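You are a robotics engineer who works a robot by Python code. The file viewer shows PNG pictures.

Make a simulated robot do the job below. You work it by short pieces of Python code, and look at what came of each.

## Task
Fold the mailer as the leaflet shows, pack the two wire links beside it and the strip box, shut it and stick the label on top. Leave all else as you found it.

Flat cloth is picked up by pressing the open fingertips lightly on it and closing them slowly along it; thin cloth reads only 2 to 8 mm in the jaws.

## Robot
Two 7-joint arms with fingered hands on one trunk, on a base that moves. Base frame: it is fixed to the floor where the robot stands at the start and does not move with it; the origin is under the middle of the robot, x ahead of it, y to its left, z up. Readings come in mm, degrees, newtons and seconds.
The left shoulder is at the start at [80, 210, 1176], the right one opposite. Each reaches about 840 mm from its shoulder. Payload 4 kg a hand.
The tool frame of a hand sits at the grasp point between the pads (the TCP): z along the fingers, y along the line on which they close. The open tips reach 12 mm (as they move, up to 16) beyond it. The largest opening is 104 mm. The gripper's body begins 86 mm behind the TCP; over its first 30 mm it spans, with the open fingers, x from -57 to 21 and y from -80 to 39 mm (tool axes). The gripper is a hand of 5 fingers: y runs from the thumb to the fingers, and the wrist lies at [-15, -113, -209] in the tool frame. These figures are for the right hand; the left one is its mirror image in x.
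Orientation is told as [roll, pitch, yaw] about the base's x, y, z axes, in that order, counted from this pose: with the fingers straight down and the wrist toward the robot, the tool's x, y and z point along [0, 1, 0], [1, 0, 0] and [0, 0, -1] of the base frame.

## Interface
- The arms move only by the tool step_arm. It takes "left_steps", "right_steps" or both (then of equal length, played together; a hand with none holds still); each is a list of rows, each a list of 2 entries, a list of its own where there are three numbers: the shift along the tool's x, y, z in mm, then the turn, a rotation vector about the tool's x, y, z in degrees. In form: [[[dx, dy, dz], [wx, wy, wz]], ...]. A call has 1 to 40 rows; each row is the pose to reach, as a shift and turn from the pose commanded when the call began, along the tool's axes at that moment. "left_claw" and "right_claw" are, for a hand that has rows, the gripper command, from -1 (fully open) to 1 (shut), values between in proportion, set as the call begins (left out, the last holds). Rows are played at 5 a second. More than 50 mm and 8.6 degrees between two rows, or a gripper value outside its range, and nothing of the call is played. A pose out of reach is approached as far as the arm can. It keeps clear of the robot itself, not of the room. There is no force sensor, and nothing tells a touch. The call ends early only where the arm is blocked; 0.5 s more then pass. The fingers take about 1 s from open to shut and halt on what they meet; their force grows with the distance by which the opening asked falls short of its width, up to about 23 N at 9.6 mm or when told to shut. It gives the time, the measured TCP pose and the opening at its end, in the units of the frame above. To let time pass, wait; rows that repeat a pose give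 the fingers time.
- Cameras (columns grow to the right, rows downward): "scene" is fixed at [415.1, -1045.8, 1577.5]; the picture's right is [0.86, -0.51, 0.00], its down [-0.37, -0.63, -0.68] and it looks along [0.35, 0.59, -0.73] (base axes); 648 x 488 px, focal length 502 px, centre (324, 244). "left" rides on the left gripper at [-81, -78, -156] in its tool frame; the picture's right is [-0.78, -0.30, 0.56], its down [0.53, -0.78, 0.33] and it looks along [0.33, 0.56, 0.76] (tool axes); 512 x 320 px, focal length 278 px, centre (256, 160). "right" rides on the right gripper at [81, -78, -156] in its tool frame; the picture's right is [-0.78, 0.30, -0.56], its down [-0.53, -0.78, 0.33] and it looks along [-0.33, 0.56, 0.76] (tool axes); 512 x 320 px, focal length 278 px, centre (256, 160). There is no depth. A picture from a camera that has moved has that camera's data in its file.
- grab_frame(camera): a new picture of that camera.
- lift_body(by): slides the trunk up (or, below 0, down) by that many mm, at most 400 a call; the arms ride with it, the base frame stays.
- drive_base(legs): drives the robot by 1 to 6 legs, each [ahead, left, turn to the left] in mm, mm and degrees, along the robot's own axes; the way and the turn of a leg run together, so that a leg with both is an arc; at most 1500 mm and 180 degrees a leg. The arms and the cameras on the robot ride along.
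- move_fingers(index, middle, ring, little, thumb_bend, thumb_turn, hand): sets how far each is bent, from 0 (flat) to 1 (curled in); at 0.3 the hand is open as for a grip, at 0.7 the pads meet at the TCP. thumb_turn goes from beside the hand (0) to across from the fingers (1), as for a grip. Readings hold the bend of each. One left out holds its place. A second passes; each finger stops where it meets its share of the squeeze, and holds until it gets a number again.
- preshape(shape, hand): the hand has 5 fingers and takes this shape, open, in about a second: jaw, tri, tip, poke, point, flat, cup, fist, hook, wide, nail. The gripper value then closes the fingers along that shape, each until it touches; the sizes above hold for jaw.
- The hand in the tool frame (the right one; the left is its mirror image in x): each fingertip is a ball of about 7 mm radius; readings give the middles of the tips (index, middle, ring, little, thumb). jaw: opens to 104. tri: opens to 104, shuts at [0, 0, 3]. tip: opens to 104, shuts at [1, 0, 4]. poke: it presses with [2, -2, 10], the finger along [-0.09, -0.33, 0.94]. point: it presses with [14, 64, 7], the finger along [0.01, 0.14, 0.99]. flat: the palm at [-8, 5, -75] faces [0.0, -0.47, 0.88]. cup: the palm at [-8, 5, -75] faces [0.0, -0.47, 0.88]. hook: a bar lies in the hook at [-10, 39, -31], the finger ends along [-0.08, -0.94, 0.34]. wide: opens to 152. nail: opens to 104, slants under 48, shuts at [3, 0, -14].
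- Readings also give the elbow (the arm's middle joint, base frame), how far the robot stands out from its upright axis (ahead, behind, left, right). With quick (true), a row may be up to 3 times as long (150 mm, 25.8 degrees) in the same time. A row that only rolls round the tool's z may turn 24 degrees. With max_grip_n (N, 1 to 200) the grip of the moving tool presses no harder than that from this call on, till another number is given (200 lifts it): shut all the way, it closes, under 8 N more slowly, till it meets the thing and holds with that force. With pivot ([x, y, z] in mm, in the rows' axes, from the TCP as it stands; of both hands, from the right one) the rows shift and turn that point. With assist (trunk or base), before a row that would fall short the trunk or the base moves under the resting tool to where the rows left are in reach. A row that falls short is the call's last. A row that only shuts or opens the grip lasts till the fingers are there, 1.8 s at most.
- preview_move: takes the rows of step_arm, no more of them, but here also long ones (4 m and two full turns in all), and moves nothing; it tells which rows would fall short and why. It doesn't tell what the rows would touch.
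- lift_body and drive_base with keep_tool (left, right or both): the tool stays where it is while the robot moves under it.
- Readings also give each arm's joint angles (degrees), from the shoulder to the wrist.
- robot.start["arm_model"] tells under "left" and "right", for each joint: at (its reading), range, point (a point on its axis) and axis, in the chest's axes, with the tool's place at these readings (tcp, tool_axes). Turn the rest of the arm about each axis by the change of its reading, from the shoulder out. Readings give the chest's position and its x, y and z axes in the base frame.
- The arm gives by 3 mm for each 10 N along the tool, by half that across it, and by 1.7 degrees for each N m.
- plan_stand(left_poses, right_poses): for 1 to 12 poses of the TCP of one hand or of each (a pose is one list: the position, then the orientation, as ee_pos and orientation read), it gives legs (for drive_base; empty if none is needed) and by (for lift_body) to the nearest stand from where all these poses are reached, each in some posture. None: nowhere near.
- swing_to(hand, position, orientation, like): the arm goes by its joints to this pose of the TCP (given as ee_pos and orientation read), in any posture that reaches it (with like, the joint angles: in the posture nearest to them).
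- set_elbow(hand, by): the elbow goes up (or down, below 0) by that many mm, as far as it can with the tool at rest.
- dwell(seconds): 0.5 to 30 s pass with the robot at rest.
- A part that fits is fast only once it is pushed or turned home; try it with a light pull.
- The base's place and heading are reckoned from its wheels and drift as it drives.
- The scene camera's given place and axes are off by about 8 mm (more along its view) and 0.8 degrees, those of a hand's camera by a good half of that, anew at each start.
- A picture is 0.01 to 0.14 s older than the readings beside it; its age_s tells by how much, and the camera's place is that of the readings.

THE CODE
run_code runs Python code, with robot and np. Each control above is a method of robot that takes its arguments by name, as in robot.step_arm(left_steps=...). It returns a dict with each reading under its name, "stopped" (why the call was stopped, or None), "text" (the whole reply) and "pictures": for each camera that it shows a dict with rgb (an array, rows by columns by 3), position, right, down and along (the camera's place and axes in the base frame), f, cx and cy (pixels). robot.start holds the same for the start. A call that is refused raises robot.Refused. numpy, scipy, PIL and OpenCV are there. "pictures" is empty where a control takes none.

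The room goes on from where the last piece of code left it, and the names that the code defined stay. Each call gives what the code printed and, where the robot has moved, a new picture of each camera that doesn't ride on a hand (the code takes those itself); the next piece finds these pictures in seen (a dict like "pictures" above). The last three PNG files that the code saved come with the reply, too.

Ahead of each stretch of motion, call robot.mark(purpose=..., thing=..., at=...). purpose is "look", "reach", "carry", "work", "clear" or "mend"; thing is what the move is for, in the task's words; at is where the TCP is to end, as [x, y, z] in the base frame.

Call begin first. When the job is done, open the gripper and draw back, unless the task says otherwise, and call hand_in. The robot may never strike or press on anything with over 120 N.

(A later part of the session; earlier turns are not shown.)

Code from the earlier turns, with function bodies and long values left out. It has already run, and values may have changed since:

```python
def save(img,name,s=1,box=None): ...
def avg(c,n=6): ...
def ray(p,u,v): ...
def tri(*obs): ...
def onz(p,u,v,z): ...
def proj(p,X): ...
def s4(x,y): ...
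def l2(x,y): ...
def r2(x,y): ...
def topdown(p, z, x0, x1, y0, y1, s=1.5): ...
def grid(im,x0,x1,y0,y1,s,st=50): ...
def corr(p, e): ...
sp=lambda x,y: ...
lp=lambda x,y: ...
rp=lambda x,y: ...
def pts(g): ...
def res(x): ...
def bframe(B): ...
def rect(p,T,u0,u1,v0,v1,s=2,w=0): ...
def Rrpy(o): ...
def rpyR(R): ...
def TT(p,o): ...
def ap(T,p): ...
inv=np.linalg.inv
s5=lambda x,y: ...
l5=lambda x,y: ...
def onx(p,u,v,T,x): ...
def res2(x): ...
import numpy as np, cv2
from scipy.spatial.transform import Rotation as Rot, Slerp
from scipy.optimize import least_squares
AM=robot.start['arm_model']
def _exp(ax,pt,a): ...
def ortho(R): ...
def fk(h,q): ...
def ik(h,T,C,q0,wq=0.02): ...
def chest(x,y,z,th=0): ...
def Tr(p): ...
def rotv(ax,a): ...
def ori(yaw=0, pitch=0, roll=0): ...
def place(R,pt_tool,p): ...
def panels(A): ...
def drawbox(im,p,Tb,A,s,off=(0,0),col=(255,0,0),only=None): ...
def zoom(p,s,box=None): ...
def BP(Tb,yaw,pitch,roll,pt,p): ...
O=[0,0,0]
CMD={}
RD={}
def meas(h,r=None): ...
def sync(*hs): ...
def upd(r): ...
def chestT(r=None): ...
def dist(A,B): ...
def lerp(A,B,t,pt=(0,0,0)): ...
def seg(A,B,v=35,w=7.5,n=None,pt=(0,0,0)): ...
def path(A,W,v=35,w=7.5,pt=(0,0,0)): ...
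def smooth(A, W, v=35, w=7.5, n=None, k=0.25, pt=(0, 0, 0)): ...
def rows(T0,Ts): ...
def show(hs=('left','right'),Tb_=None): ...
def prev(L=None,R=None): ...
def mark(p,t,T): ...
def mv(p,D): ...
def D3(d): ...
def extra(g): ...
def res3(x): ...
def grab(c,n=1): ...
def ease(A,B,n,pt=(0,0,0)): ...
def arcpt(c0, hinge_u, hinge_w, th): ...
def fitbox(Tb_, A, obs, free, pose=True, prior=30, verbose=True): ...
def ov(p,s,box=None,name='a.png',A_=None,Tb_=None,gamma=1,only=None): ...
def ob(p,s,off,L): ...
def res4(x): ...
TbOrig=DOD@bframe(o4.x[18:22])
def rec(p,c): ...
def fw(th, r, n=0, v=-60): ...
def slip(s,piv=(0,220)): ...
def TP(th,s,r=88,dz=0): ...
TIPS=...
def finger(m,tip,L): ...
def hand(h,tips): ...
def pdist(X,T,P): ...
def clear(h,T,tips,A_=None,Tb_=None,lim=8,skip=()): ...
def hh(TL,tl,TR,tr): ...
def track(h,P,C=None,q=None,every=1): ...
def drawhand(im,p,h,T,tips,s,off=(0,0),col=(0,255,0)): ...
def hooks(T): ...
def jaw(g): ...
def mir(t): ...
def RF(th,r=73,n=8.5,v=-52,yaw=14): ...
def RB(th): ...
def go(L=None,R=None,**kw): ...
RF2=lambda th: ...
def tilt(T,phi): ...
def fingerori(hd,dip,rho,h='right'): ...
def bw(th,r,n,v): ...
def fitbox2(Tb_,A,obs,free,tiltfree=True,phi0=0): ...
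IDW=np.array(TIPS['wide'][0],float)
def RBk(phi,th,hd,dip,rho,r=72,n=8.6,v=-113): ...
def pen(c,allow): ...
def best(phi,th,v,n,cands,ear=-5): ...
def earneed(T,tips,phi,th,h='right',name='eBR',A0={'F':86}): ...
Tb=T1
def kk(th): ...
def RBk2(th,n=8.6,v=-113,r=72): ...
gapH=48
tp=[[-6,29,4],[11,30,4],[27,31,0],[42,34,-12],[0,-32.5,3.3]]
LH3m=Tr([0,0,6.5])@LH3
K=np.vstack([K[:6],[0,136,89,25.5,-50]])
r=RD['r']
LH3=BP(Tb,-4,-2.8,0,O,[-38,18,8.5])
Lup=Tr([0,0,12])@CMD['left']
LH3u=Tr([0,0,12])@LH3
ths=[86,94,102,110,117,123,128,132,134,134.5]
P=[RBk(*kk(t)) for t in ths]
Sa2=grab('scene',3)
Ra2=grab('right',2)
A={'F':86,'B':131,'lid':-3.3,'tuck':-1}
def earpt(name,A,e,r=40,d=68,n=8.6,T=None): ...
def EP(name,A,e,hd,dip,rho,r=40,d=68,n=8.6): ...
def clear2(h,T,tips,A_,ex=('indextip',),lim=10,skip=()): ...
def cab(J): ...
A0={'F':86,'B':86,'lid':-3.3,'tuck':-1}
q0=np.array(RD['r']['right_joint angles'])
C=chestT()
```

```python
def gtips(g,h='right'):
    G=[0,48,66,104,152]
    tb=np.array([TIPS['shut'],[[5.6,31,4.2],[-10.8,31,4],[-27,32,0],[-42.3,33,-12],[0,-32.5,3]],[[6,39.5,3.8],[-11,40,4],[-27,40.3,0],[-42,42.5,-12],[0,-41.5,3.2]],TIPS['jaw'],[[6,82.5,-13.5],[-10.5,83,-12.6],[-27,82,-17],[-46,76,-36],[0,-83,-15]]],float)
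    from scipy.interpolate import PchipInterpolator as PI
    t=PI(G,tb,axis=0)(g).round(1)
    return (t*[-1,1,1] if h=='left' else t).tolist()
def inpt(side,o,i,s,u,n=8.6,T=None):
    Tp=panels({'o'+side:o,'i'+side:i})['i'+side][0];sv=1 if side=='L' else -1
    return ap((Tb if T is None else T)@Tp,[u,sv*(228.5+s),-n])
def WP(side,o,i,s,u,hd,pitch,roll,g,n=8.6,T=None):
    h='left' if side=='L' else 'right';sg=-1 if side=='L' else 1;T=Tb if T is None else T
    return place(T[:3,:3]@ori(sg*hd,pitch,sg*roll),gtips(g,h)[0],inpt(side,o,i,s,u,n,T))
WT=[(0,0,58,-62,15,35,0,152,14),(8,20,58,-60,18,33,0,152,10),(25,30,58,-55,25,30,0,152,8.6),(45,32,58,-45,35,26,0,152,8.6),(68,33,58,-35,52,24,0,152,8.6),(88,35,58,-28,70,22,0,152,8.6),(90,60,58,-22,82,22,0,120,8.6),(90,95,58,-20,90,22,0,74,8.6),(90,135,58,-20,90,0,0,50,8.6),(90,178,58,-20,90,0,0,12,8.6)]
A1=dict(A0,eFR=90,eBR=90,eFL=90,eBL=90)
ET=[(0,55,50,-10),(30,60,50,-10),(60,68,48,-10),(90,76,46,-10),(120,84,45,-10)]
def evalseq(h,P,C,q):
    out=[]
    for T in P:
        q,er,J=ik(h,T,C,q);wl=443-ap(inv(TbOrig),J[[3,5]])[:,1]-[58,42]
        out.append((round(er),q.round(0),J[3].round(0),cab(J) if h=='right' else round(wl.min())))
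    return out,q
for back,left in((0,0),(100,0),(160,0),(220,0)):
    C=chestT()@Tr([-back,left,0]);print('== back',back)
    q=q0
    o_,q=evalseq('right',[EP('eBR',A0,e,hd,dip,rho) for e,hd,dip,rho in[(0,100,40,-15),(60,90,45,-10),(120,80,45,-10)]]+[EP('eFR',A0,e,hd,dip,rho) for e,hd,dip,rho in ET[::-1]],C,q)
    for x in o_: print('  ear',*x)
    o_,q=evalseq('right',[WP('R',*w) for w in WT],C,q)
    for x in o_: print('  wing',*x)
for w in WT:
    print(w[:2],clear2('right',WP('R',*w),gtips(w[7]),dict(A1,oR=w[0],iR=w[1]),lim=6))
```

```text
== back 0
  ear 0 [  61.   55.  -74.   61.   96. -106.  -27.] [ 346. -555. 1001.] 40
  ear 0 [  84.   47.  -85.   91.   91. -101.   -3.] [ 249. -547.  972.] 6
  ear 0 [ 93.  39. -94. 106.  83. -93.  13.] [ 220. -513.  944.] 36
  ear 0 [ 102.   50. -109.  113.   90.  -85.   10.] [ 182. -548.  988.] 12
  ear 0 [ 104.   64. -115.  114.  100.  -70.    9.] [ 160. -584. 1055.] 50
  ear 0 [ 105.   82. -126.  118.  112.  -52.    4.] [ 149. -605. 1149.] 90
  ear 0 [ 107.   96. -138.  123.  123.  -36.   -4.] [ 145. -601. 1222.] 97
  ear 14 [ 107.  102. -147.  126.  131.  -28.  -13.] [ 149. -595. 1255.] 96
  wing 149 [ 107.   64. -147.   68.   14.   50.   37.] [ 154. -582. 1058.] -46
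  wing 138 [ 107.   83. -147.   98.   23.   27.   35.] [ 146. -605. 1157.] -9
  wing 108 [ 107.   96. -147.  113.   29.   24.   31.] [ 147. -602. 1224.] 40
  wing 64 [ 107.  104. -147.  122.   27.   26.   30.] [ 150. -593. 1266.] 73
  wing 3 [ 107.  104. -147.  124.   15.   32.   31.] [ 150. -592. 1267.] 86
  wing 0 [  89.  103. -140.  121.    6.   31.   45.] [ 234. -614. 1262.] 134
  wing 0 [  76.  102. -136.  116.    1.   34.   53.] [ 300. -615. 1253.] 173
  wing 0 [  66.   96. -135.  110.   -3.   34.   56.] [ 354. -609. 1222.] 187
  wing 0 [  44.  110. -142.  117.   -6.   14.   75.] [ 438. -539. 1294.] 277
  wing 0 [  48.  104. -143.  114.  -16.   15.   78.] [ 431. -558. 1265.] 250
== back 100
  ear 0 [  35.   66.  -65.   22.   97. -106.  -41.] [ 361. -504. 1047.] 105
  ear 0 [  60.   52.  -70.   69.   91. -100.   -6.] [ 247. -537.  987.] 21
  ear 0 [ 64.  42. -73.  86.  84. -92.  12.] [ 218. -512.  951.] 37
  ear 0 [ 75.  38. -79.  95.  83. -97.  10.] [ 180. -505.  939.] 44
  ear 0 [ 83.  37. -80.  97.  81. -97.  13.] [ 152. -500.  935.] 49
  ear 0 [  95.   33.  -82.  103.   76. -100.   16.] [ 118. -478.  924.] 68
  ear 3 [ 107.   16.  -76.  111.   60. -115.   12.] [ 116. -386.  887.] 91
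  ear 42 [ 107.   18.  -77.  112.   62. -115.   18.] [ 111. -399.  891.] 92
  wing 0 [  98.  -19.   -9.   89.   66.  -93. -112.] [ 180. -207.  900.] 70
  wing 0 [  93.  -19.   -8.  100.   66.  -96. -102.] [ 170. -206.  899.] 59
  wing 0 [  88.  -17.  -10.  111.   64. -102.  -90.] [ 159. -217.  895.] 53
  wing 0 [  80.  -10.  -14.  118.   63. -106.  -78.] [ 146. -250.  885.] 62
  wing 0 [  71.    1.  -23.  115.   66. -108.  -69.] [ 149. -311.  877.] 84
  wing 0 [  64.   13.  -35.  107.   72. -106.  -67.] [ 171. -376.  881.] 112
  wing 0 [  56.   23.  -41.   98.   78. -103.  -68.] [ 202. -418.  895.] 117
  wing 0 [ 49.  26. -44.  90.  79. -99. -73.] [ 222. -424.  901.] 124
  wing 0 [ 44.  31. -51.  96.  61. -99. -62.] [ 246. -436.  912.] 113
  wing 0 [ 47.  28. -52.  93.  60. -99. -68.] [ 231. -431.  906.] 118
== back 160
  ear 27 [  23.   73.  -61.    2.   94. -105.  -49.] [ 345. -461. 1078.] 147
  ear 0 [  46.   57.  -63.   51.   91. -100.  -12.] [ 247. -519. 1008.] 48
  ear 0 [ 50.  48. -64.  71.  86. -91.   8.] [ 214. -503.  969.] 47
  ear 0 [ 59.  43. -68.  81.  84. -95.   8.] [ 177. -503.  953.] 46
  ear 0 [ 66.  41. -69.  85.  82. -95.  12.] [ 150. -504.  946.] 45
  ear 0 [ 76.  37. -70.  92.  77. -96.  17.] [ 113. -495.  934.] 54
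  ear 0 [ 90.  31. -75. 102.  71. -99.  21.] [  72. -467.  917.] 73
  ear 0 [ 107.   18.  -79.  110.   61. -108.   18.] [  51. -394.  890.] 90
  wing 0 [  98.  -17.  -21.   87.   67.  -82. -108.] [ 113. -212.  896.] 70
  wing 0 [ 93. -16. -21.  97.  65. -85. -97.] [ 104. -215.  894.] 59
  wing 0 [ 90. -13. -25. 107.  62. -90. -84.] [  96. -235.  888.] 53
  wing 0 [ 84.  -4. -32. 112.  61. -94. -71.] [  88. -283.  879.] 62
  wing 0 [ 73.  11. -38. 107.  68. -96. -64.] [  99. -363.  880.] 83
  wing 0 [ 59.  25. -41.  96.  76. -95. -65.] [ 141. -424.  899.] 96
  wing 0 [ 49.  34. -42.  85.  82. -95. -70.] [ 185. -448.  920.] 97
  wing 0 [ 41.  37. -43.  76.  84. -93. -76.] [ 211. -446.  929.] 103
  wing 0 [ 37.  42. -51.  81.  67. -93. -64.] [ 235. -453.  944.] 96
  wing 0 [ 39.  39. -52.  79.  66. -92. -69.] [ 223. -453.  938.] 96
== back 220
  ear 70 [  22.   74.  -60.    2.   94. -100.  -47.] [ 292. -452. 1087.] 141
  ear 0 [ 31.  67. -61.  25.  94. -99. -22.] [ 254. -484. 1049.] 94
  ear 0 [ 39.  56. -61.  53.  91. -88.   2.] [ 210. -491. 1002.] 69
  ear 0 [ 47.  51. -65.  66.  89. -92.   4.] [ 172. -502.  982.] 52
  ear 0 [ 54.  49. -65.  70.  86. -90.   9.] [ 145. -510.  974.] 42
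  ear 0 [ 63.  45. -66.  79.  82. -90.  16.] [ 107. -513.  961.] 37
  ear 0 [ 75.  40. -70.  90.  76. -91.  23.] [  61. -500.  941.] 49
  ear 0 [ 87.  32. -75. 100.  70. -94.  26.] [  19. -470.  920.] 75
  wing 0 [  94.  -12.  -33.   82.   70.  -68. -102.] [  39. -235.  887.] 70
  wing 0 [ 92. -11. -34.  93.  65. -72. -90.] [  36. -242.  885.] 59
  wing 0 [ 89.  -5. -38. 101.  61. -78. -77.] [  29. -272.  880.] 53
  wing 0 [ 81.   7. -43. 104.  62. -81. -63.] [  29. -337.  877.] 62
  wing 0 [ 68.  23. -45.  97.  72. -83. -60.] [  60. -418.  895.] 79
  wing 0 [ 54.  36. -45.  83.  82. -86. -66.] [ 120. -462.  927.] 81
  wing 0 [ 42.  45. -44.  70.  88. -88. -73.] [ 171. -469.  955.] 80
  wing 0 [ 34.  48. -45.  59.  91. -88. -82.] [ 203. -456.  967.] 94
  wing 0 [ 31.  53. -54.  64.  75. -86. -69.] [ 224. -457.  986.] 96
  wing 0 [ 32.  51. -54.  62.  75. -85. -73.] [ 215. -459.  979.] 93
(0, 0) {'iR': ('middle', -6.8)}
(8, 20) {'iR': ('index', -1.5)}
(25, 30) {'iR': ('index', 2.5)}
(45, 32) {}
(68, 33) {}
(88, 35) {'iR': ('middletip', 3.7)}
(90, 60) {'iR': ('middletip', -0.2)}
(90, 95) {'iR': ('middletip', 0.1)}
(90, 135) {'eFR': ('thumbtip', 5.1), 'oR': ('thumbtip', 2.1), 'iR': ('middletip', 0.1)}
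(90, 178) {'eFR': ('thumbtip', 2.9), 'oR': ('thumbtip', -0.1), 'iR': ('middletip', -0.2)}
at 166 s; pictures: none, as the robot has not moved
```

```python
print(AM['right']['range']);print(AM['left']['range'])
print(np.round(AM['right']['point'],0).tolist(),AM['right']['at'])
def swivel(h,T,C,n=60,seed=0):
    rg=np.array(AM[h]['range']);rs=np.random.RandomState(seed);out=[]
    for k in range(n):
        qi=rg[:,0]+(rg[:,1]-rg[:,0])*rs.uniform(.1,.9,7)
        q,er,J=ik(h,T,C,qi,wq=0.005)
        if er<2: out.append((np.min(np.minimum(q-rg[:,0],rg[:,1]-q)),q,J))
    return out
for back in (100,200):
    C=chestT()@Tr([-back,0,0])
    for w in [WT[0],(0,0,58,-62,30,20,0,152,14)]:
        o_=swivel('right',WP('R',*w),C,30);print(back,w,len(o_))
        for m,q,J in sorted(o_,key=lambda x:x[2][3][1])[::3]: print('    m',round(m),q.round(0),'elb',J[3].round(0),'wr',J[5].round(0),cab(J))
```

```text
[[-107.0, 107.0], [-66.0, 124.0], [-147.0, 147.0], [2.0, 147.0], [-164.0, 164.0], [-115.0, 115.0], [-172.0, 172.0]]
[[-107.0, 107.0], [-66.0, 124.0], [-147.0, 147.0], [2.0, 147.0], [-164.0, 164.0], [-115.0, 115.0], [-172.0, 172.0]]
[[77.0, -209.0, 70.0], [78.0, -209.0, 0.0], [114.0, -255.0, -68.0], [186.0, -354.0, -240.0], [217.0, -355.0, -146.0], [310.0, -384.0, 33.0], [352.0, -384.0, -23.0]] [51.3, 40.55, -17.06, 114.12, 34.88, -115.14, -9.07]
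100 (0, 0, 58, -62, 15, 35, 0, 152, 14) 24
    m 0 [ -69.  -66.   17.   89. -122.  -46.  169.] elb [  37. -575. 1072.] wr [ 171. -495.  815.] 16
    m 9 [-45. -57.  29.  89.  10.  32.  19.] elb [ -42. -486. 1027.] wr [ 171. -495.  815.] 65
    m 12 [-39. -54.  32.  89.  -4.  32.  29.] elb [ -52. -460. 1014.] wr [ 171. -495.  815.] 70
    m 17 [-29. -49.  35.  89. -27.  34.  46.] elb [ -58. -414.  992.] wr [ 171. -495.  815.] 70
    m 21 [-22. -45.  37.  89. -41.  38.  55.] elb [ -56. -382.  976.] wr [ 171. -495.  815.] 70
    m 26 [-11. -40.  38.  89. -57.  45.  64.] elb [ -43. -337.  955.] wr [ 171. -495.  815.] 70
    m 1 [ -31.   28.  146.   89.   42. -110. -125.] elb [ 290. -239.  919.] wr [ 171. -495.  815.] 70
    m 37 [  49.  -21.   21.   89.   83.  -78. -108.] elb [  89. -220.  903.] wr [ 171. -495.  815.] 70
100 (0, 0, 58, -62, 30, 20, 0, 152, 14) 26
    m 6 [-49. -60.  47.  95. -51.  32.  78.] elb [ -36. -503. 1039.] wr [ 217. -553.  884.] 12
    m 11 [-44. -55.  50.  95. -62.  38.  85.] elb [ -42. -476. 1016.] wr [ 217. -553.  884.] 12
    m 14 [-40. -52.  52.  95. -69.  42.  88.] elb [ -43. -455. 1000.] wr [ 217. -553.  884.] 12
    m 19 [-36. -47.  54.  95. 105. -47. -90.] elb [ -41. -433.  983.] wr [ 217. -553.  884.] 12
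    m 22 [-33. -44.  56.  95. 100. -51. -89.] elb [ -36. -414.  968.] wr [ 217. -553.  884.] 12
    m 39 [-15. -27.  59.  95. -98.  71.  91.] elb [  13. -334.  915.] wr [ 217. -553.  884.] 12
    m 34 [ -0. -18.  55.  95.  72. -81. -91.] elb [  56. -299.  896.] wr [ 217. -553.  884.] 12
    m 25 [ 25. -11.  40.  95.  64. -90. -95.] elb [ 101. -275.  886.] wr [ 217. -553.  884.] 12
    m 19 [  69.   -8.    3.   95. -123.   96.   82.] elb [ 143. -262.  883.] wr [ 217. -553.  884.] 12
200 (0, 0, 58, -62, 15, 35, 0, 152, 14) 25
    m 3 [ -87.  -63.   28.   84. -105.  -40.  165.] elb [  19. -589. 1057.] wr [ 171. -495.  815.] 3
    m 18 [-61. -48.  43.  84.  12.  21.  22.] elb [ -76. -504.  986.] wr [ 171. -495.  815.] 49
    m 21 [-57. -45.  44.  84.  -1.  21.  32.] elb [ -83. -489.  976.] wr [ 171. -495.  815.] 62
    m 30 [-44. -36.  48.  84. -42.  26.  62.] elb [ -92. -426.  942.] wr [ 171. -495.  815.] 70
    m 36 [-34. -30.  49.  84. -60.  32.  72.] elb [ -87. -385.  924.] wr [ 171. -495.  815.] 70
    m 50 [  3. -16.  36.  84. -88.  51.  80.] elb [ -37. -293.  893.] wr [ 171. -495.  815.] 70
    m 53 [  29.  -13.   20.   84.   84.  -58. -100.] elb [  -8. -266.  889.] wr [ 171. -495.  815.] 70
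    m 50 [  57.  -12.   -1.   84.   78.  -64. -101.] elb [  19. -246.  887.] wr [ 171. -495.  815.] 70
    m 15 [ -46.   25.  132.   84.   52.  -87. -112.] elb [ 152. -211.  911.] wr [ 171. -495.  815.] 70
200 (0, 0, 58, -62, 30, 20, 0, 152, 14) 27
    m 4 [-76. -62.  52.  87. -34.  20.  78.] elb [ -35. -570. 1047.] wr [ 217. -553.  884.] -2
    m 11 [-70. -55.  57.  87. -56.  26.  93.] elb [ -54. -542. 1015.] wr [ 217. -553.  884.] 10
    m 20 [-64. -46.  64.  87. 106. -35. -79.] elb [ -65. -502.  977.] wr [ 217. -553.  884.] 12
    m 37 [-54. -29.  75.  87.  85. -53. -77.] elb [ -51. -421.  918.] wr [ 217. -553.  884.] 12
    m 47 [ -48.  -19.   82.   87. -106.   64.  101.] elb [ -23. -373.  894.] wr [ 217. -553.  884.] 12
    m 14 [  7.  67. 133.  87. 150.  98.  29.] elb [ 339. -352. 1071.] wr [ 217. -553.  884.] 12
    m 34 [  45.    1.    9.   87. -123.   81.   93.] elb [  52. -302.  877.] wr [ 217. -553.  884.] 12
    m 34 [ 24.   1.  30.  87.  57. -81. -87.] elb [  53. -301.  877.] wr [ 217. -553.  884.] 12
    m 33 [ 11.   1.  43.  87.  56. -82. -87.] elb [  54. -300.  877.] wr [ 217. -553.  884.] 12
at 166 s; pictures: none, as the robot has not moved
```

```python
def ik2(h,T,C,q0):
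    Tc=inv(C)@T;rg=np.array(AM[h]['range'])
    def f(q):
        F,P=fk(h,q)
        mid=np.clip(np.abs(q-rg.mean(1))-(rg[:,1]-rg[:,0])/2+12,0,None)
        return np.r_[F[:3,3]-Tc[:3,3],5*np.degrees(Rot.from_matrix(F[:3,:3].T@Tc[:3,:3]).as_rotvec()),0.004*(q-q0),0.25*mid,0.01*(P[3,2]+400)]
    s=least_squares(f,np.clip(q0,rg[:,0]+.1,rg[:,1]-.1),bounds=(rg[:,0],rg[:,1]),max_nfev=60)
    return s.x,np.linalg.norm(s.fun[:6]),ap(C,fk(h,s.x)[1])
def evalseq(h,P,C,q,lab=None):
    for i,T in enumerate(P):
        q,er,J=ik2(h,T,C,q);wl=443-ap(inv(TbOrig),J[[3,5]])[:,1]-[58,42]
        print('  ',lab[i] if lab else i,'e',round(er),q.round(0),'elb',J[3].round(0),'wr',J[5].round(0),'room',cab(J) if h=='right' else round(wl.min()))
    return q
C=chestT()
evalseq('right',[RBk(*kk(t)) for t in (134.5,81,67)],C,q0)
evalseq('left',[meas('left')],C,np.array(RD['r']['left_joint angles']))
for tab in([(0,90,35,-15),(30,85,38,-15),(60,80,40,-10),(90,78,42,-10),(120,74,42,-10)],[(0,85,45,-35),(30,80,45,-35),(60,76,45,-30),(90,74,45,-25),(120,72,45,-20)]):
    evalseq('right',[EP('eBR',A0,*t) for t in tab],C,q0,tab)
    for t in tab: print(t,clear2('right',EP('eBR',A0,*t),'wide',dict(A0,eBR=t[0])))
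```

```text
0 e 0 [  78.   31.  -71.   85.   85. -104.  -47.] elb [ 263. -475.  915.] wr [ 557. -520.  960.] room 71
   1 e 0 [  63.   39.  -65.   65.  103. -104.   -8.] elb [ 318. -501.  938.] wr [ 615. -543.  926.] room 54
   2 e 0 [  59.   39.  -64.   58.  108. -104.    1.] elb [ 328. -498.  939.] wr [ 623. -548.  904.] room 61
   0 e 0 [-38.  -8. -18. 118. -28. -85.  44.] elb [242. 136. 882.] wr [ 388.  -95. 1007.] room 110
   (0, 90, 35, -15) e 0 [  69.   49.  -72.   65.   95. -104.  -23.] elb [ 310. -543.  974.] wr [ 606. -595.  968.] room 16
   (30, 85, 38, -15) e 0 [  82.   43.  -76.   81.   90. -104.  -14.] elb [ 257. -528.  953.] wr [ 552. -578.  982.] room 18
   (60, 80, 40, -10) e 0 [  95.   36.  -82.   94.   86. -104.   -1.] elb [ 216. -498.  933.] wr [ 507. -546.  991.] room 44
   (90, 78, 42, -10) e 0 [ 101.   30.  -87.  103.   79. -104.    5.] elb [ 204. -467.  917.] wr [ 491. -505.  999.] room 76
   (120, 74, 42, -10) e 0 [  98.   48. -106.  108.   91.  -77.   14.] elb [ 195. -546.  982.] wr [ 484. -467.  999.] room 10
(0, 90, 35, -15) {'eBR': ('index', 1.0), 'table': ('littletip', 7.5)}
(30, 85, 38, -15) {'eBR': ('index', 7.4), 'iR': ('littletip', 9.5)}
(60, 80, 40, -10) {'eBR': ('middletip', 9.8)}
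(90, 78, 42, -10) {}
(120, 74, 42, -10) {'eBR': ('middletip', 9.5)}
   (0, 85, 45, -35) e 0 [  70.   45.  -66.   78.   80. -104.  -29.] elb [ 302. -529.  958.] wr [ 596. -560. 1013.] room 23
   (30, 80, 45, -35) e 0 [  83.   40.  -73.   90.   79. -104.  -23.] elb [ 254. -516.  943.] wr [ 544. -550. 1015.] room 31
   (60, 76, 45, -30) e 0 [  95.   35.  -81.  101.   77. -104.  -13.] elb [ 217. -491.  928.] wr [ 503. -525. 1015.] room 54
   (90, 74, 45, -25) e 0 [ 102.   28.  -88.  108.   72. -104.   -4.] elb [ 204. -460.  913.] wr [ 485. -490. 1015.] room 86
   (120, 72, 45, -20) e 0 [  98.   44. -103.  111.   83.  -82.   11.] elb [ 198. -532.  966.] wr [ 484. -455. 1013.] room 19
(0, 85, 45, -35) {'eBR': ('index', -1.8)}
(30, 80, 45, -35) {'eBR': ('index', 4.7)}
(60, 76, 45, -30) {}
(90, 74, 45, -25) {}
(120, 72, 45, -20) {'eBR': ('middletip', 9.3)}
at 166 s; pictures: none, as the robot has not moved
```

```python
EB=[(0,62,52,-25,40,68,17),(25,62,52,-25,40,68,10),(60,62,50,-25),(90,62,48,-25),(120,62,46,-25)]
EF=[(0,40,45,-25),(30,48,45,-25),(60,58,45,-25),(90,70,45,-25),(120,82,45,-25)]
for t in EB: print('B',t,clear2('right',EP('eBR',A0,*t),'wide',dict(A0,eBR=t[0])))
for t in EF: print('F',t,clear2('right',EP('eFR',A0,*t),'wide',dict(A0,eBR=84,eFR=t[0])))
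for back,left,up in((150,20,0),(190,20,0),(190,20,-40)):
    C=chestT()@Tr([-back,left,up]);print('==',back,left,up)
    q=evalseq('right',[EP('eBR',A0,*t) for t in EB[::2]],C,q0,EB[::2])
    q=evalseq('right',[EP('eFR',A0,*t) for t in EF[::-2]],C,q,EF[::-2])
    q=evalseq('right',[WP('R',*w) for w in WT],C,q,[w[:2] for w in WT])
```

```text
B (0, 62, 52, -25, 40, 68, 17) {'eBR': ('index', -0.4)}
B (25, 62, 52, -25, 40, 68, 10) {'eBR': ('index', 0.3)}
B (60, 62, 50, -25) {'eBR': ('index', 7.3)}
B (90, 62, 48, -25) {}
B (120, 62, 46, -25) {}
F (0, 40, 45, -25) {'eFR': ('middletip', 4.8)}
F (30, 48, 45, -25) {'eFR': ('middletip', 8.8)}
F (60, 58, 45, -25) {}
F (90, 70, 45, -25) {}
F (120, 82, 45, -25) {'eBR': ('littletip', 8.2)}
== 150 20 0
   (0, 62, 52, -25, 40, 68, 17) e 0 [  34.   45.  -18.   59.   48. -103.   -8.] elb [ 265. -423.  950.] wr [ 536. -523. 1032.] room 114
   (60, 62, 50, -25) e 0 [  51.   34.  -39.   81.   59. -104.    1.] elb [ 191. -433.  920.] wr [ 464. -495. 1031.] room 100
   (120, 62, 46, -25) e 0 [  38.   24.  -25.   88.   52. -103.    3.] elb [ 187. -375.  896.] wr [ 455. -438. 1018.] room 155
   (120, 82, 45, -25) e 0 [  57.   36.  -56.   84.   72. -104.   -8.] elb [ 178. -451.  927.] wr [ 466. -456. 1014.] room 98
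   (60, 58, 45, -25) e 0 [  80.   23.  -58.   98.   63. -103.    1.] elb [ 107. -408.  897.] wr [ 370. -495. 1014.] room 94
   (0, 40, 45, -25) e 0 [ -27.  -14.   66.  116.   56. -103.    3.] elb [  32. -314.  887.] wr [ 255. -474. 1009.] room 103
   (0, 0) e 0 [  31.  -15.   27.   85.   85.  -68. -103.] elb [  37. -238.  892.] wr [ 171. -495.  815.] room 70
   (8, 20) e 0 [ 53. -13.  12.  95.  73. -79. -93.] elb [  68. -227.  888.] wr [ 179. -506.  872.] room 59
   (25, 30) e 0 [ 56.  -9.   7. 105.  68. -88. -82.] elb [  80. -242.  883.] wr [ 201. -512.  937.] room 53
   (45, 32) e 0 [ 52.  -1.   3. 110.  64. -97. -72.] elb [  98. -277.  877.] wr [ 242. -513.  995.] room 62
   (68, 33) e 0 [  54.   10.  -12.  106.   66. -103.  -67.] elb [ 127. -330.  878.] wr [ 313. -513. 1028.] room 84
   (88, 35) e 0 [  52.   22.  -26.   95.   72. -103.  -68.] elb [ 159. -383.  893.] wr [ 397. -497. 1038.] room 110
   (90, 60) e 0 [  43.   30.  -28.   85.   76. -103.  -72.] elb [ 198. -404.  909.] wr [ 459. -475. 1039.] room 124
   (90, 95) e 0 [  34.   32.  -25.   77.   75. -103.  -79.] elb [ 222. -392.  913.] wr [ 499. -444. 1017.] room 147
   (90, 135) e 0 [  29.   34.  -31.   83.   56. -103.  -71.] elb [ 236. -389.  919.] wr [ 506. -375. 1051.] room 160
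   (90, 178) e 0 [  29.   31.  -27.   81.   53. -103.  -77.] elb [ 226. -381.  911.] wr [ 504. -392. 1025.] room 168
== 190 20 0
   (0, 62, 52, -25, 40, 68, 17) e 0 [ 28.  52. -14.  46.  46. -99. -11.] elb [ 260. -418.  977.] wr [ 536. -523. 1032.] room 121
   (60, 62, 50, -25) e 0 [  39.   38.  -26.   71.   54. -103.   -2.] elb [ 191. -418.  930.] wr [ 464. -495. 1031.] room 109
   (120, 62, 46, -25) e 0 [  24.   30.  -11.   79.   47. -103.   -0.] elb [ 186. -361.  907.] wr [ 455. -438. 1018.] room 162
   (120, 82, 45, -25) e 0 [  46.   39.  -45.   74.   69. -104.  -11.] elb [ 176. -440.  935.] wr [ 466. -456. 1014.] room 109
   (60, 58, 45, -25) e 0 [  61.   25.  -41.   90.   60. -103.    0.] elb [ 108. -404.  899.] wr [ 370. -495. 1014.] room 95
   (0, 40, 45, -25) e 0 [  95.    2.  -55.  111.   46. -108.    0.] elb [  55. -293.  877.] wr [ 255. -474. 1009.] room 103
   (0, 0) e 0 [  84.  -10.  -19.   83.   72.  -73. -103.] elb [  62. -224.  885.] wr [ 171. -495.  815.] room 70
   (8, 20) e 0 [ 73.  -9. -11.  93.  69. -76. -91.] elb [  52. -234.  884.] wr [ 179. -506.  872.] room 59
   (25, 30) e 0 [ 67.  -5. -11. 102.  65. -83. -79.] elb [  53. -257.  879.] wr [ 201. -512.  937.] room 53
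   (45, 32) e 0 [ 61.   4. -14. 106.  62. -90. -68.] elb [  67. -299.  876.] wr [ 242. -513.  995.] room 62
   (68, 33) e 0 [ 44.  16.  -6. 100.  64. -99. -66.] elb [ 112. -343.  883.] wr [ 313. -513. 1028.] room 84
   (88, 35) e 0 [  37.   27.  -12.   87.   67. -103.  -70.] elb [ 158. -376.  900.] wr [ 397. -497. 1038.] room 113
   (90, 60) e 0 [  33.   35.  -18.   76.   72. -103.  -75.] elb [ 195. -394.  921.] wr [ 459. -475. 1039.] room 130
   (90, 95) e 0 [  25.   38.  -16.   66.   71. -103.  -82.] elb [ 218. -381.  929.] wr [ 499. -444. 1017.] room 155
   (90, 135) e 0 [  19.   39.  -20.   73.   51. -103.  -75.] elb [ 229. -370.  932.] wr [ 506. -375. 1051.] room 179
   (90, 178) e 0 [  18.   37.  -14.   70.   47. -103.  -81.] elb [ 222. -360.  925.] wr [ 504. -392. 1025.] room 185
== 190 20 -40
   (0, 62, 52, -25, 40, 68, 17) e 0 [  29.   54.  -16.   50.   49. -104.   -7.] elb [ 264. -427.  947.] wr [ 536. -523. 1032.] room 111
   (60, 62, 50, -25) e 0 [  45.   44.  -36.   75.   63. -104.    5.] elb [ 193. -450.  909.] wr [ 464. -495. 1031.] room 89
   (120, 62, 46, -25) e 0 [  34.   35.  -25.   82.   56. -103.    8.] elb [ 191. -397.  880.] wr [ 455. -438. 1018.] room 143
   (120, 82, 45, -25) e 0 [  49.   45.  -51.   77.   77. -104.   -4.] elb [ 182. -465.  915.] wr [ 466. -456. 1014.] room 84
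   (60, 58, 45, -25) e 0 [  66.   31.  -48.   94.   67. -104.    8.] elb [ 110. -437.  874.] wr [ 370. -495. 1014.] room 85
   (0, 40, 45, -25) e 0 [  97.   11.  -61.  116.   55. -109.   12.] elb [  46. -340.  841.] wr [ 255. -474. 1009.] room 103
   (0, 0) e 0 [ 82. -12. -17.  91.  70. -75. -96.] elb [  59. -218.  847.] wr [ 171. -495.  815.] room 70
   (8, 20) e 0 [ 72.  -9. -10. 100.  68. -78. -84.] elb [  51. -235.  843.] wr [ 179. -506.  872.] room 59
   (25, 30) e 0 [ 68.  -2. -12. 108.  64. -86. -71.] elb [  57. -268.  838.] wr [ 201. -512.  937.] room 53
   (45, 32) e 0 [ 58.   8. -11. 110.  63. -94. -61.] elb [  78. -317.  837.] wr [ 242. -513.  995.] room 62
   (68, 33) e 0 [  42.   20.   -4.  103.   65. -103.  -59.] elb [ 130. -356.  848.] wr [ 313. -513. 1028.] room 82
   (88, 35) e 0 [  42.   31.  -19.   90.   73. -103.  -63.] elb [ 166. -401.  871.] wr [ 397. -497. 1038.] room 104
   (90, 60) e 0 [  36.   40.  -23.   79.   77. -103.  -68.] elb [ 203. -414.  894.] wr [ 459. -475. 1039.] room 119
   (90, 95) e 0 [  29.   42.  -22.   70.   76. -103.  -76.] elb [ 225. -400.  901.] wr [ 499. -444. 1017.] room 142
   (90, 135) e 0 [  25.   45.  -30.   75.   60. -104.  -68.] elb [ 240. -400.  911.] wr [ 506. -375. 1051.] room 149
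   (90, 178) e 0 [  26.   42.  -27.   73.   57. -104.  -73.] elb [ 230. -395.  902.] wr [ 504. -392. 1025.] room 154
at 166 s; pictures: none, as the robot has not moved
```

```python
Pre=EP('eBR',A0,0,62,52,-25,40,68,27)
W=[RBk(0,86,90,22,-10,r=70,n=20,v=-122),RBk(0,86,84,34,-16,r=58,n=24,v=-160),RBk(0,86,72,45,-22,r=46,n=27,v=-188),Pre]
P=[RBk(*kk(t)) for t in (130,123,115,107,100,94,89,85)]
P+=smooth(P[-1],W,v=25,w=6,pt=IDW)
for T in P[7:]: print(ap(inv(Tb)@T,IDW).round(0),clear2('right',T,'wide',dict(A0,B=84),ex=(),lim=12))
q=evalseq('right',P[7:],chestT(),q0)
prev(None,P)
```

```text
[ 103. -113.   74.] {'B': ('indextip', -1.3), 'lid': ('index', 5.1), 'eBR': ('index', -1.1), 'dR': ('index', 3.6)}
[ 111. -124.   70.] {'B': ('index', 7.7), 'eBR': ('index', 7.6)}
[ 114. -139.   66.] {'eBR': ('index', 9.4)}
[ 115. -154.   61.] {'eBR': ('index', 9.3)}
[ 116. -166.   56.] {'eBR': ('index', 8.8)}
[ 117. -177.   51.] {'eBR': ('index', 8.3)}
[ 118. -186.   47.] {'eBR': ('index', 7.6)}
[ 118. -193.   44.] {'eBR': ('index', 6.7)}
[ 118. -198.   41.] {'eBR': ('index', 6.3)}
   0 e 0 [  64.   39.  -66.   67.  102. -104.  -11.] elb [ 314. -501.  937.] wr [ 612. -541.  931.] room 53
   1 e 0 [  62.   40.  -64.   65.  100. -104.  -15.] elb [ 322. -506.  943.] wr [ 619. -549.  941.] room 51
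   2 e 0 [  64.   41.  -63.   68.   95. -104.  -15.] elb [ 317. -508.  944.] wr [ 613. -555.  958.] room 47
   3 e 0 [  66.   40.  -62.   72.   90. -104.  -13.] elb [ 309. -508.  942.] wr [ 604. -558.  975.] room 45
   4 e 0 [  68.   39.  -61.   77.   85. -104.  -11.] elb [ 300. -505.  938.] wr [ 592. -558.  989.] room 46
   5 e 0 [  71.   37.  -61.   81.   80. -104.   -8.] elb [ 292. -500.  933.] wr [ 579. -554. 1002.] room 50
   6 e 0 [  73.   36.  -60.   86.   75. -104.   -5.] elb [ 284. -493.  927.] wr [ 567. -547. 1013.] room 56
   7 e 0 [  74.   34.  -61.   90.   70. -104.   -1.] elb [ 277. -485.  922.] wr [ 556. -536. 1023.] room 63
   8 e 0 [  76.   32.  -61.   95.   65. -104.    4.] elb [ 272. -478.  917.] wr [ 546. -524. 1032.] room 69
right every row is in reach
right fingertips at the last pose, as now bent (base frame): [[627.0, -361.0, 822.0], [626.0, -374.0, 811.0], [627.0, -390.0, 805.0], [630.0, -417.0, 812.0], [481.0, -406.0, 889.0]]
at 166 s; pictures: scene
```

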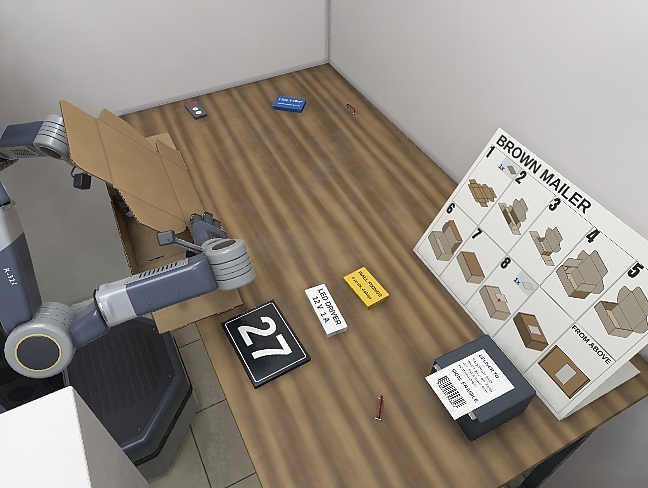

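```python
mark('reach','right back ear',P[-1])
go(None,P)
show(('right',))
S=grab('scene',3);Rp=grab('right',2);Lp=grab('left',2)
ov(S,4,(60,20,280,350),'a.png',A0,Tb)
ov(Rp,2.5,None,'b.png',A0,Tb)
ov(Lp,2.5,None,'c.png',A0,Tb)
```

```text
right tcp(box) [  42.9 -223.3   62.3] err [ 1.5  0.1 -0.2] [ 0.1  0.  -0.2] gap 151.7 wide bend [0.15, 0.16, 0.13, 0.0, 0.0, 1.0]
   tips tool [[5.6, 82.4, -14.2], [-10.4, 83.0, -12.6], [-27.0, 82.4, -17.4], [-46.2, 77.1, -37.3], [0.0, -83.4, -15.5]]
   tips box [[120.2, -199.0, 41.0], [120.4, -211.3, 30.7], [123.0, -227.5, 25.1], [129.6, -254.2, 30.8], [-19.9, -256.9, 108.4]]
   q [80.9, 38.6, -72.3, 95.4, 72.1, -96.7, 7.3] elbow [260.8, -513.2, 939.5]
clock 170.1 chest [194.2, -114.6, 1177.0]
at 170 s; pictures: scene, a.png, b.png, c.png
```

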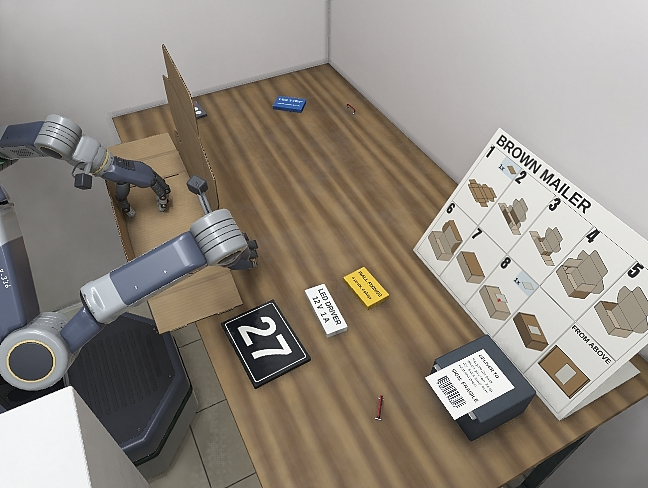

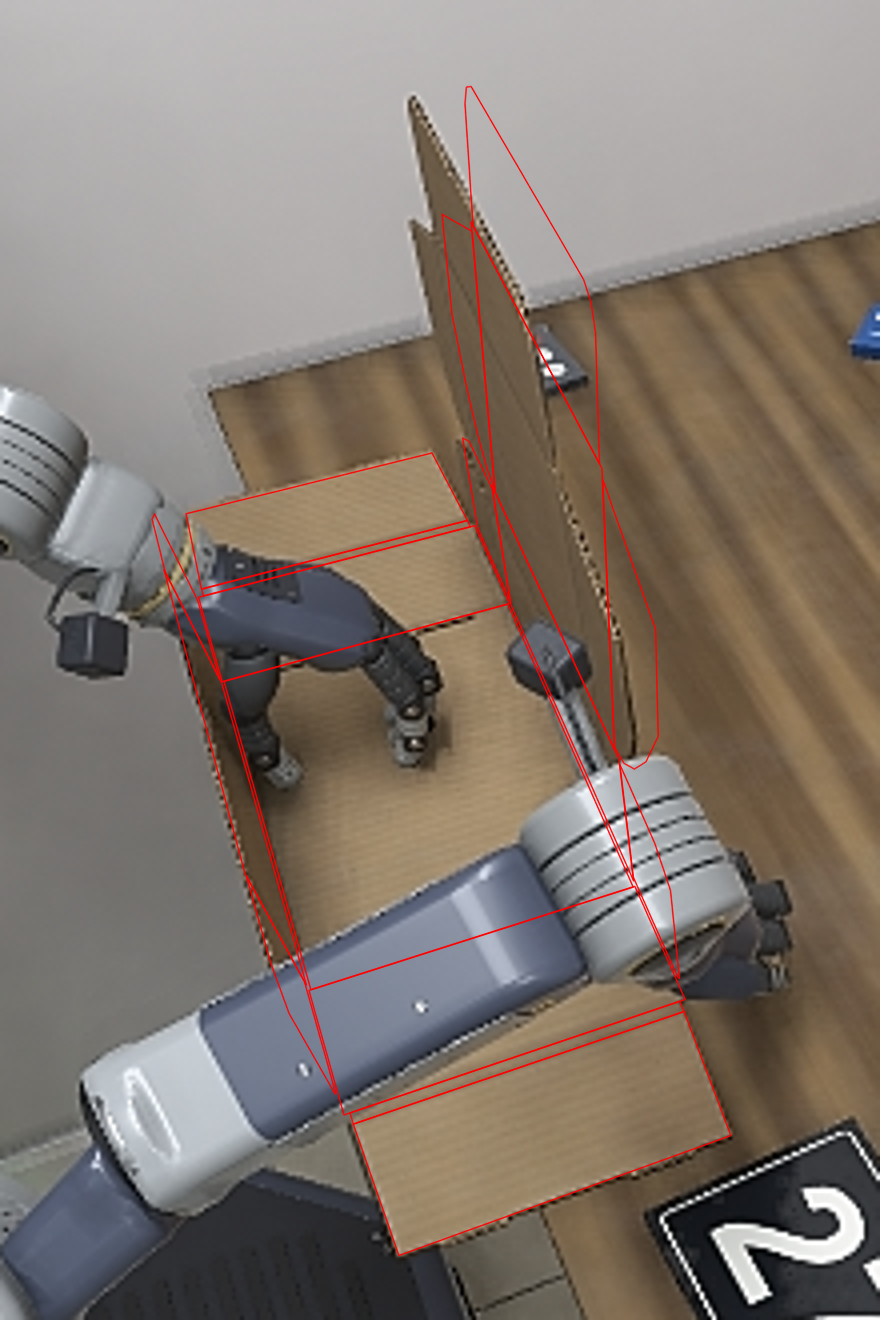

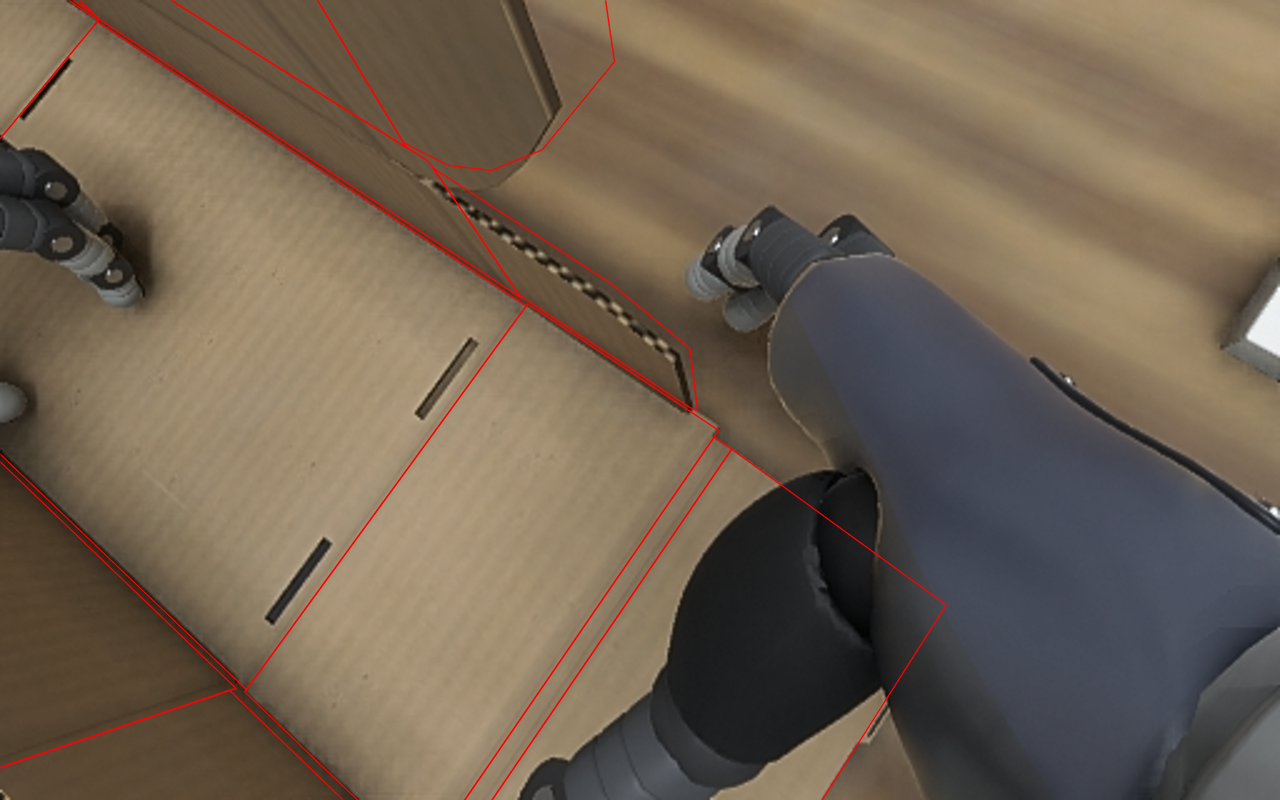

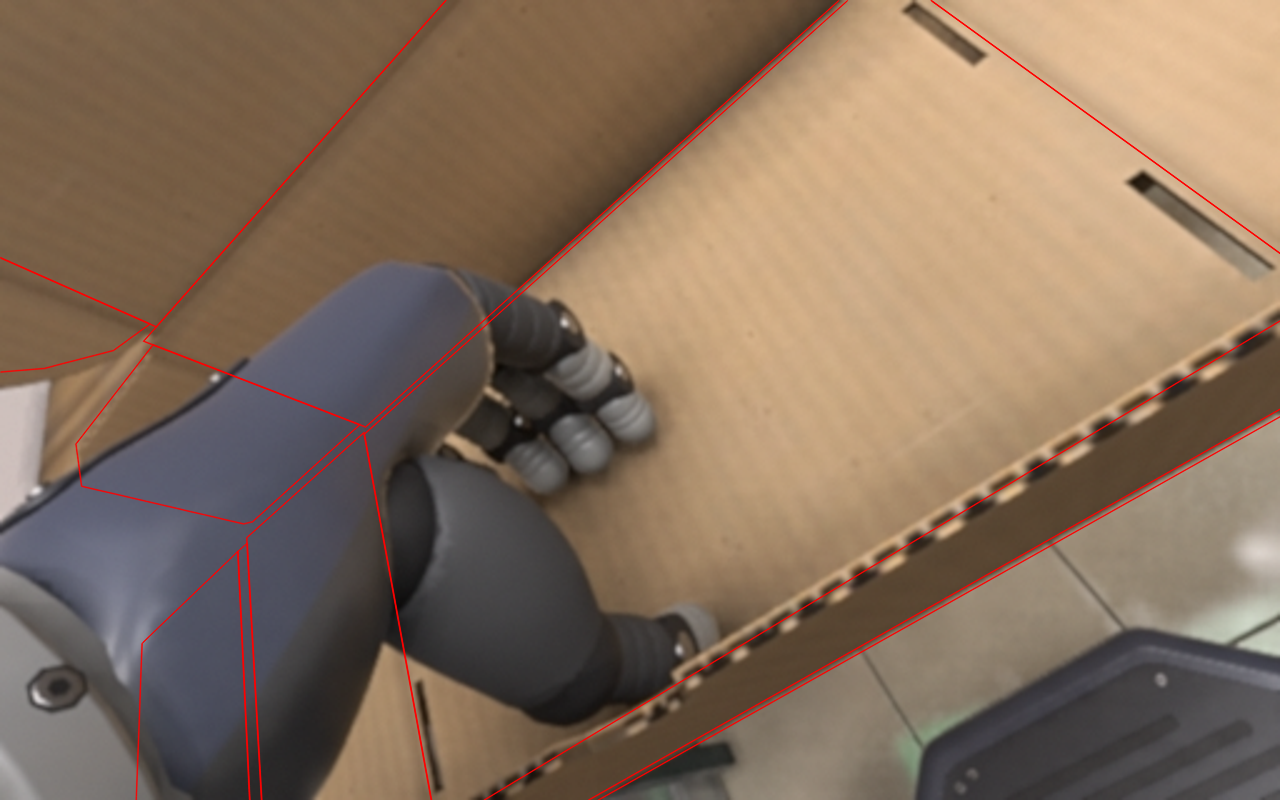

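```python
Sold=S;Tb_old=Tb.copy()
mark('reach','right back ear',CMD['right'])
cl=CMD['left'].copy();cr=CMD['right'].copy()
r=upd(robot.drive_base(legs=[[-190,0,0]],keep_tool='both'))
print(r['text'][:1500])
show()
A0={'F':86,'B':90.3,'lid':-3.3,'tuck':-1}
S=grab('scene',4);Rp=grab('right',3);Lp=grab('left',3)
ov(S,4,(60,20,280,350),'a.png',A0,Tb)
ov(Rp,2.5,None,'b.png',A0,Tb)
ov(Lp,2.5,None,'c.png',A0,Tb)
```

```text
clock: 174.6
left_ee_pos: [493.2, -127.9, 795.7]
left_orientation: [0.1, 1.2, -9.8]
left_finger_gap: 47.7
left_shape: jaw
left_bend: [0.52, 0.52, 0.51, 0.52, 0.52, 1.0]
left_fingertips: [[-5.9, 30.9, 4.6], [11.3, 31.0, 4.2], [26.9, 31.9, 0.0], [42.3, 32.6, -11.9], [0.5, -32.6, 2.9]]
left_joint angles: [-16.9, 19.6, -17.8, 91.1, -10.7, -78.0, 27.9]
left_elbow: [174.3, 80.3, 887.6]
right_ee_pos: [546.3, -375.3, 843.4]
right_orientation: [38.0, 24.7, 15.1]
right_finger_gap: 151.7
right_shape: wide
right_bend: [0.15, 0.16, 0.13, 0.0, 0.0, 1.0]
right_fingertips: [[5.6, 82.4, -14.2], [-10.4, 83.0, -12.6], [-27.0, 82.4, -17.4], [-46.2, 77.1, -37.3], [0.0, -83.4, -15.5]]
right_joint angles: [40.7, 61.1, -58.9, 46.2, 82.8, -84.3, -2.5]
right_elbow: [245.6, -504.8, 1023.1]
trunk travel left (down, up): [-551.0, 289.0]
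robot x, y, heading: [-0.3, -101.8, -3.3]
stands out: [666.0, 270.0, 289.0, 465.0]
chest position: [3.5, -103.0, 1176.1]
chest axes: [[0.9986, -0.0537, -0.0018], [0.0537, 0.9986, 0.0011], [0.0018, -0.0012, 1.0]]
left tcp(box) [-36.4  20.4  15.7] err [1.6 2.4 7.2] [-0.  -1.6 -0.1] gap 47.7 jaw bend [0.52, 0.52, 0.51, 0.52, 0.52, 1.0]
   tips tool [[-5.9, 30.9, 4.6], [11.3, 31.0, 4.2], [26.9, 31.9, 0.0], [42.3, 32.6, -11.9], [0.5, -32.6, 2.9]]
   tips box [[-6.1, 12.3, 10.4], [-4.7, 29.4, 10.9], [-2.6, 44.9, 15.1], [-0.6, 60.2, 27.0], [-68.9, 23.2, 13.5]]
   q [-16.9, 19.6, -17.8, 91.1, -10.7, -78.0, 27.9] elbow [174.3, 80.3, 887.6]
right tcp(box) [  41.1 -220.5   63.4] err [-0.3  2.8  0.9] [ 0.1 -0.1  0.1] gap 151.7 wide bend [0.15, 0.16, 0.13, 0.0, 0.0, 1.0]
   tips tool [[5.6, 82.4, -14.2], [-10.4, 83.0, -12.6], [-27.0, 82.4, -17.4], [-46.2, 77.1, -37.3], [0.0, -83.4, -15.5]]
   tips box [[118.3, -195.8, 42.3], [118.6, -208.1, 31.9], [121.3, -224.3, 26.3], [128.0, -251.0, 32.0], [-21.6, -254.6, 109.3]]
   q [40.7, 61.1, -58.9, 46.2, 82.8, -84.3, -2.5] elbow [245.6, -504.8, 1023.1]
clock 174.6 chest [3.5, -103.0, 1176.1]
at 175 s; pictures: scene, a.png, b.png, c.png
```

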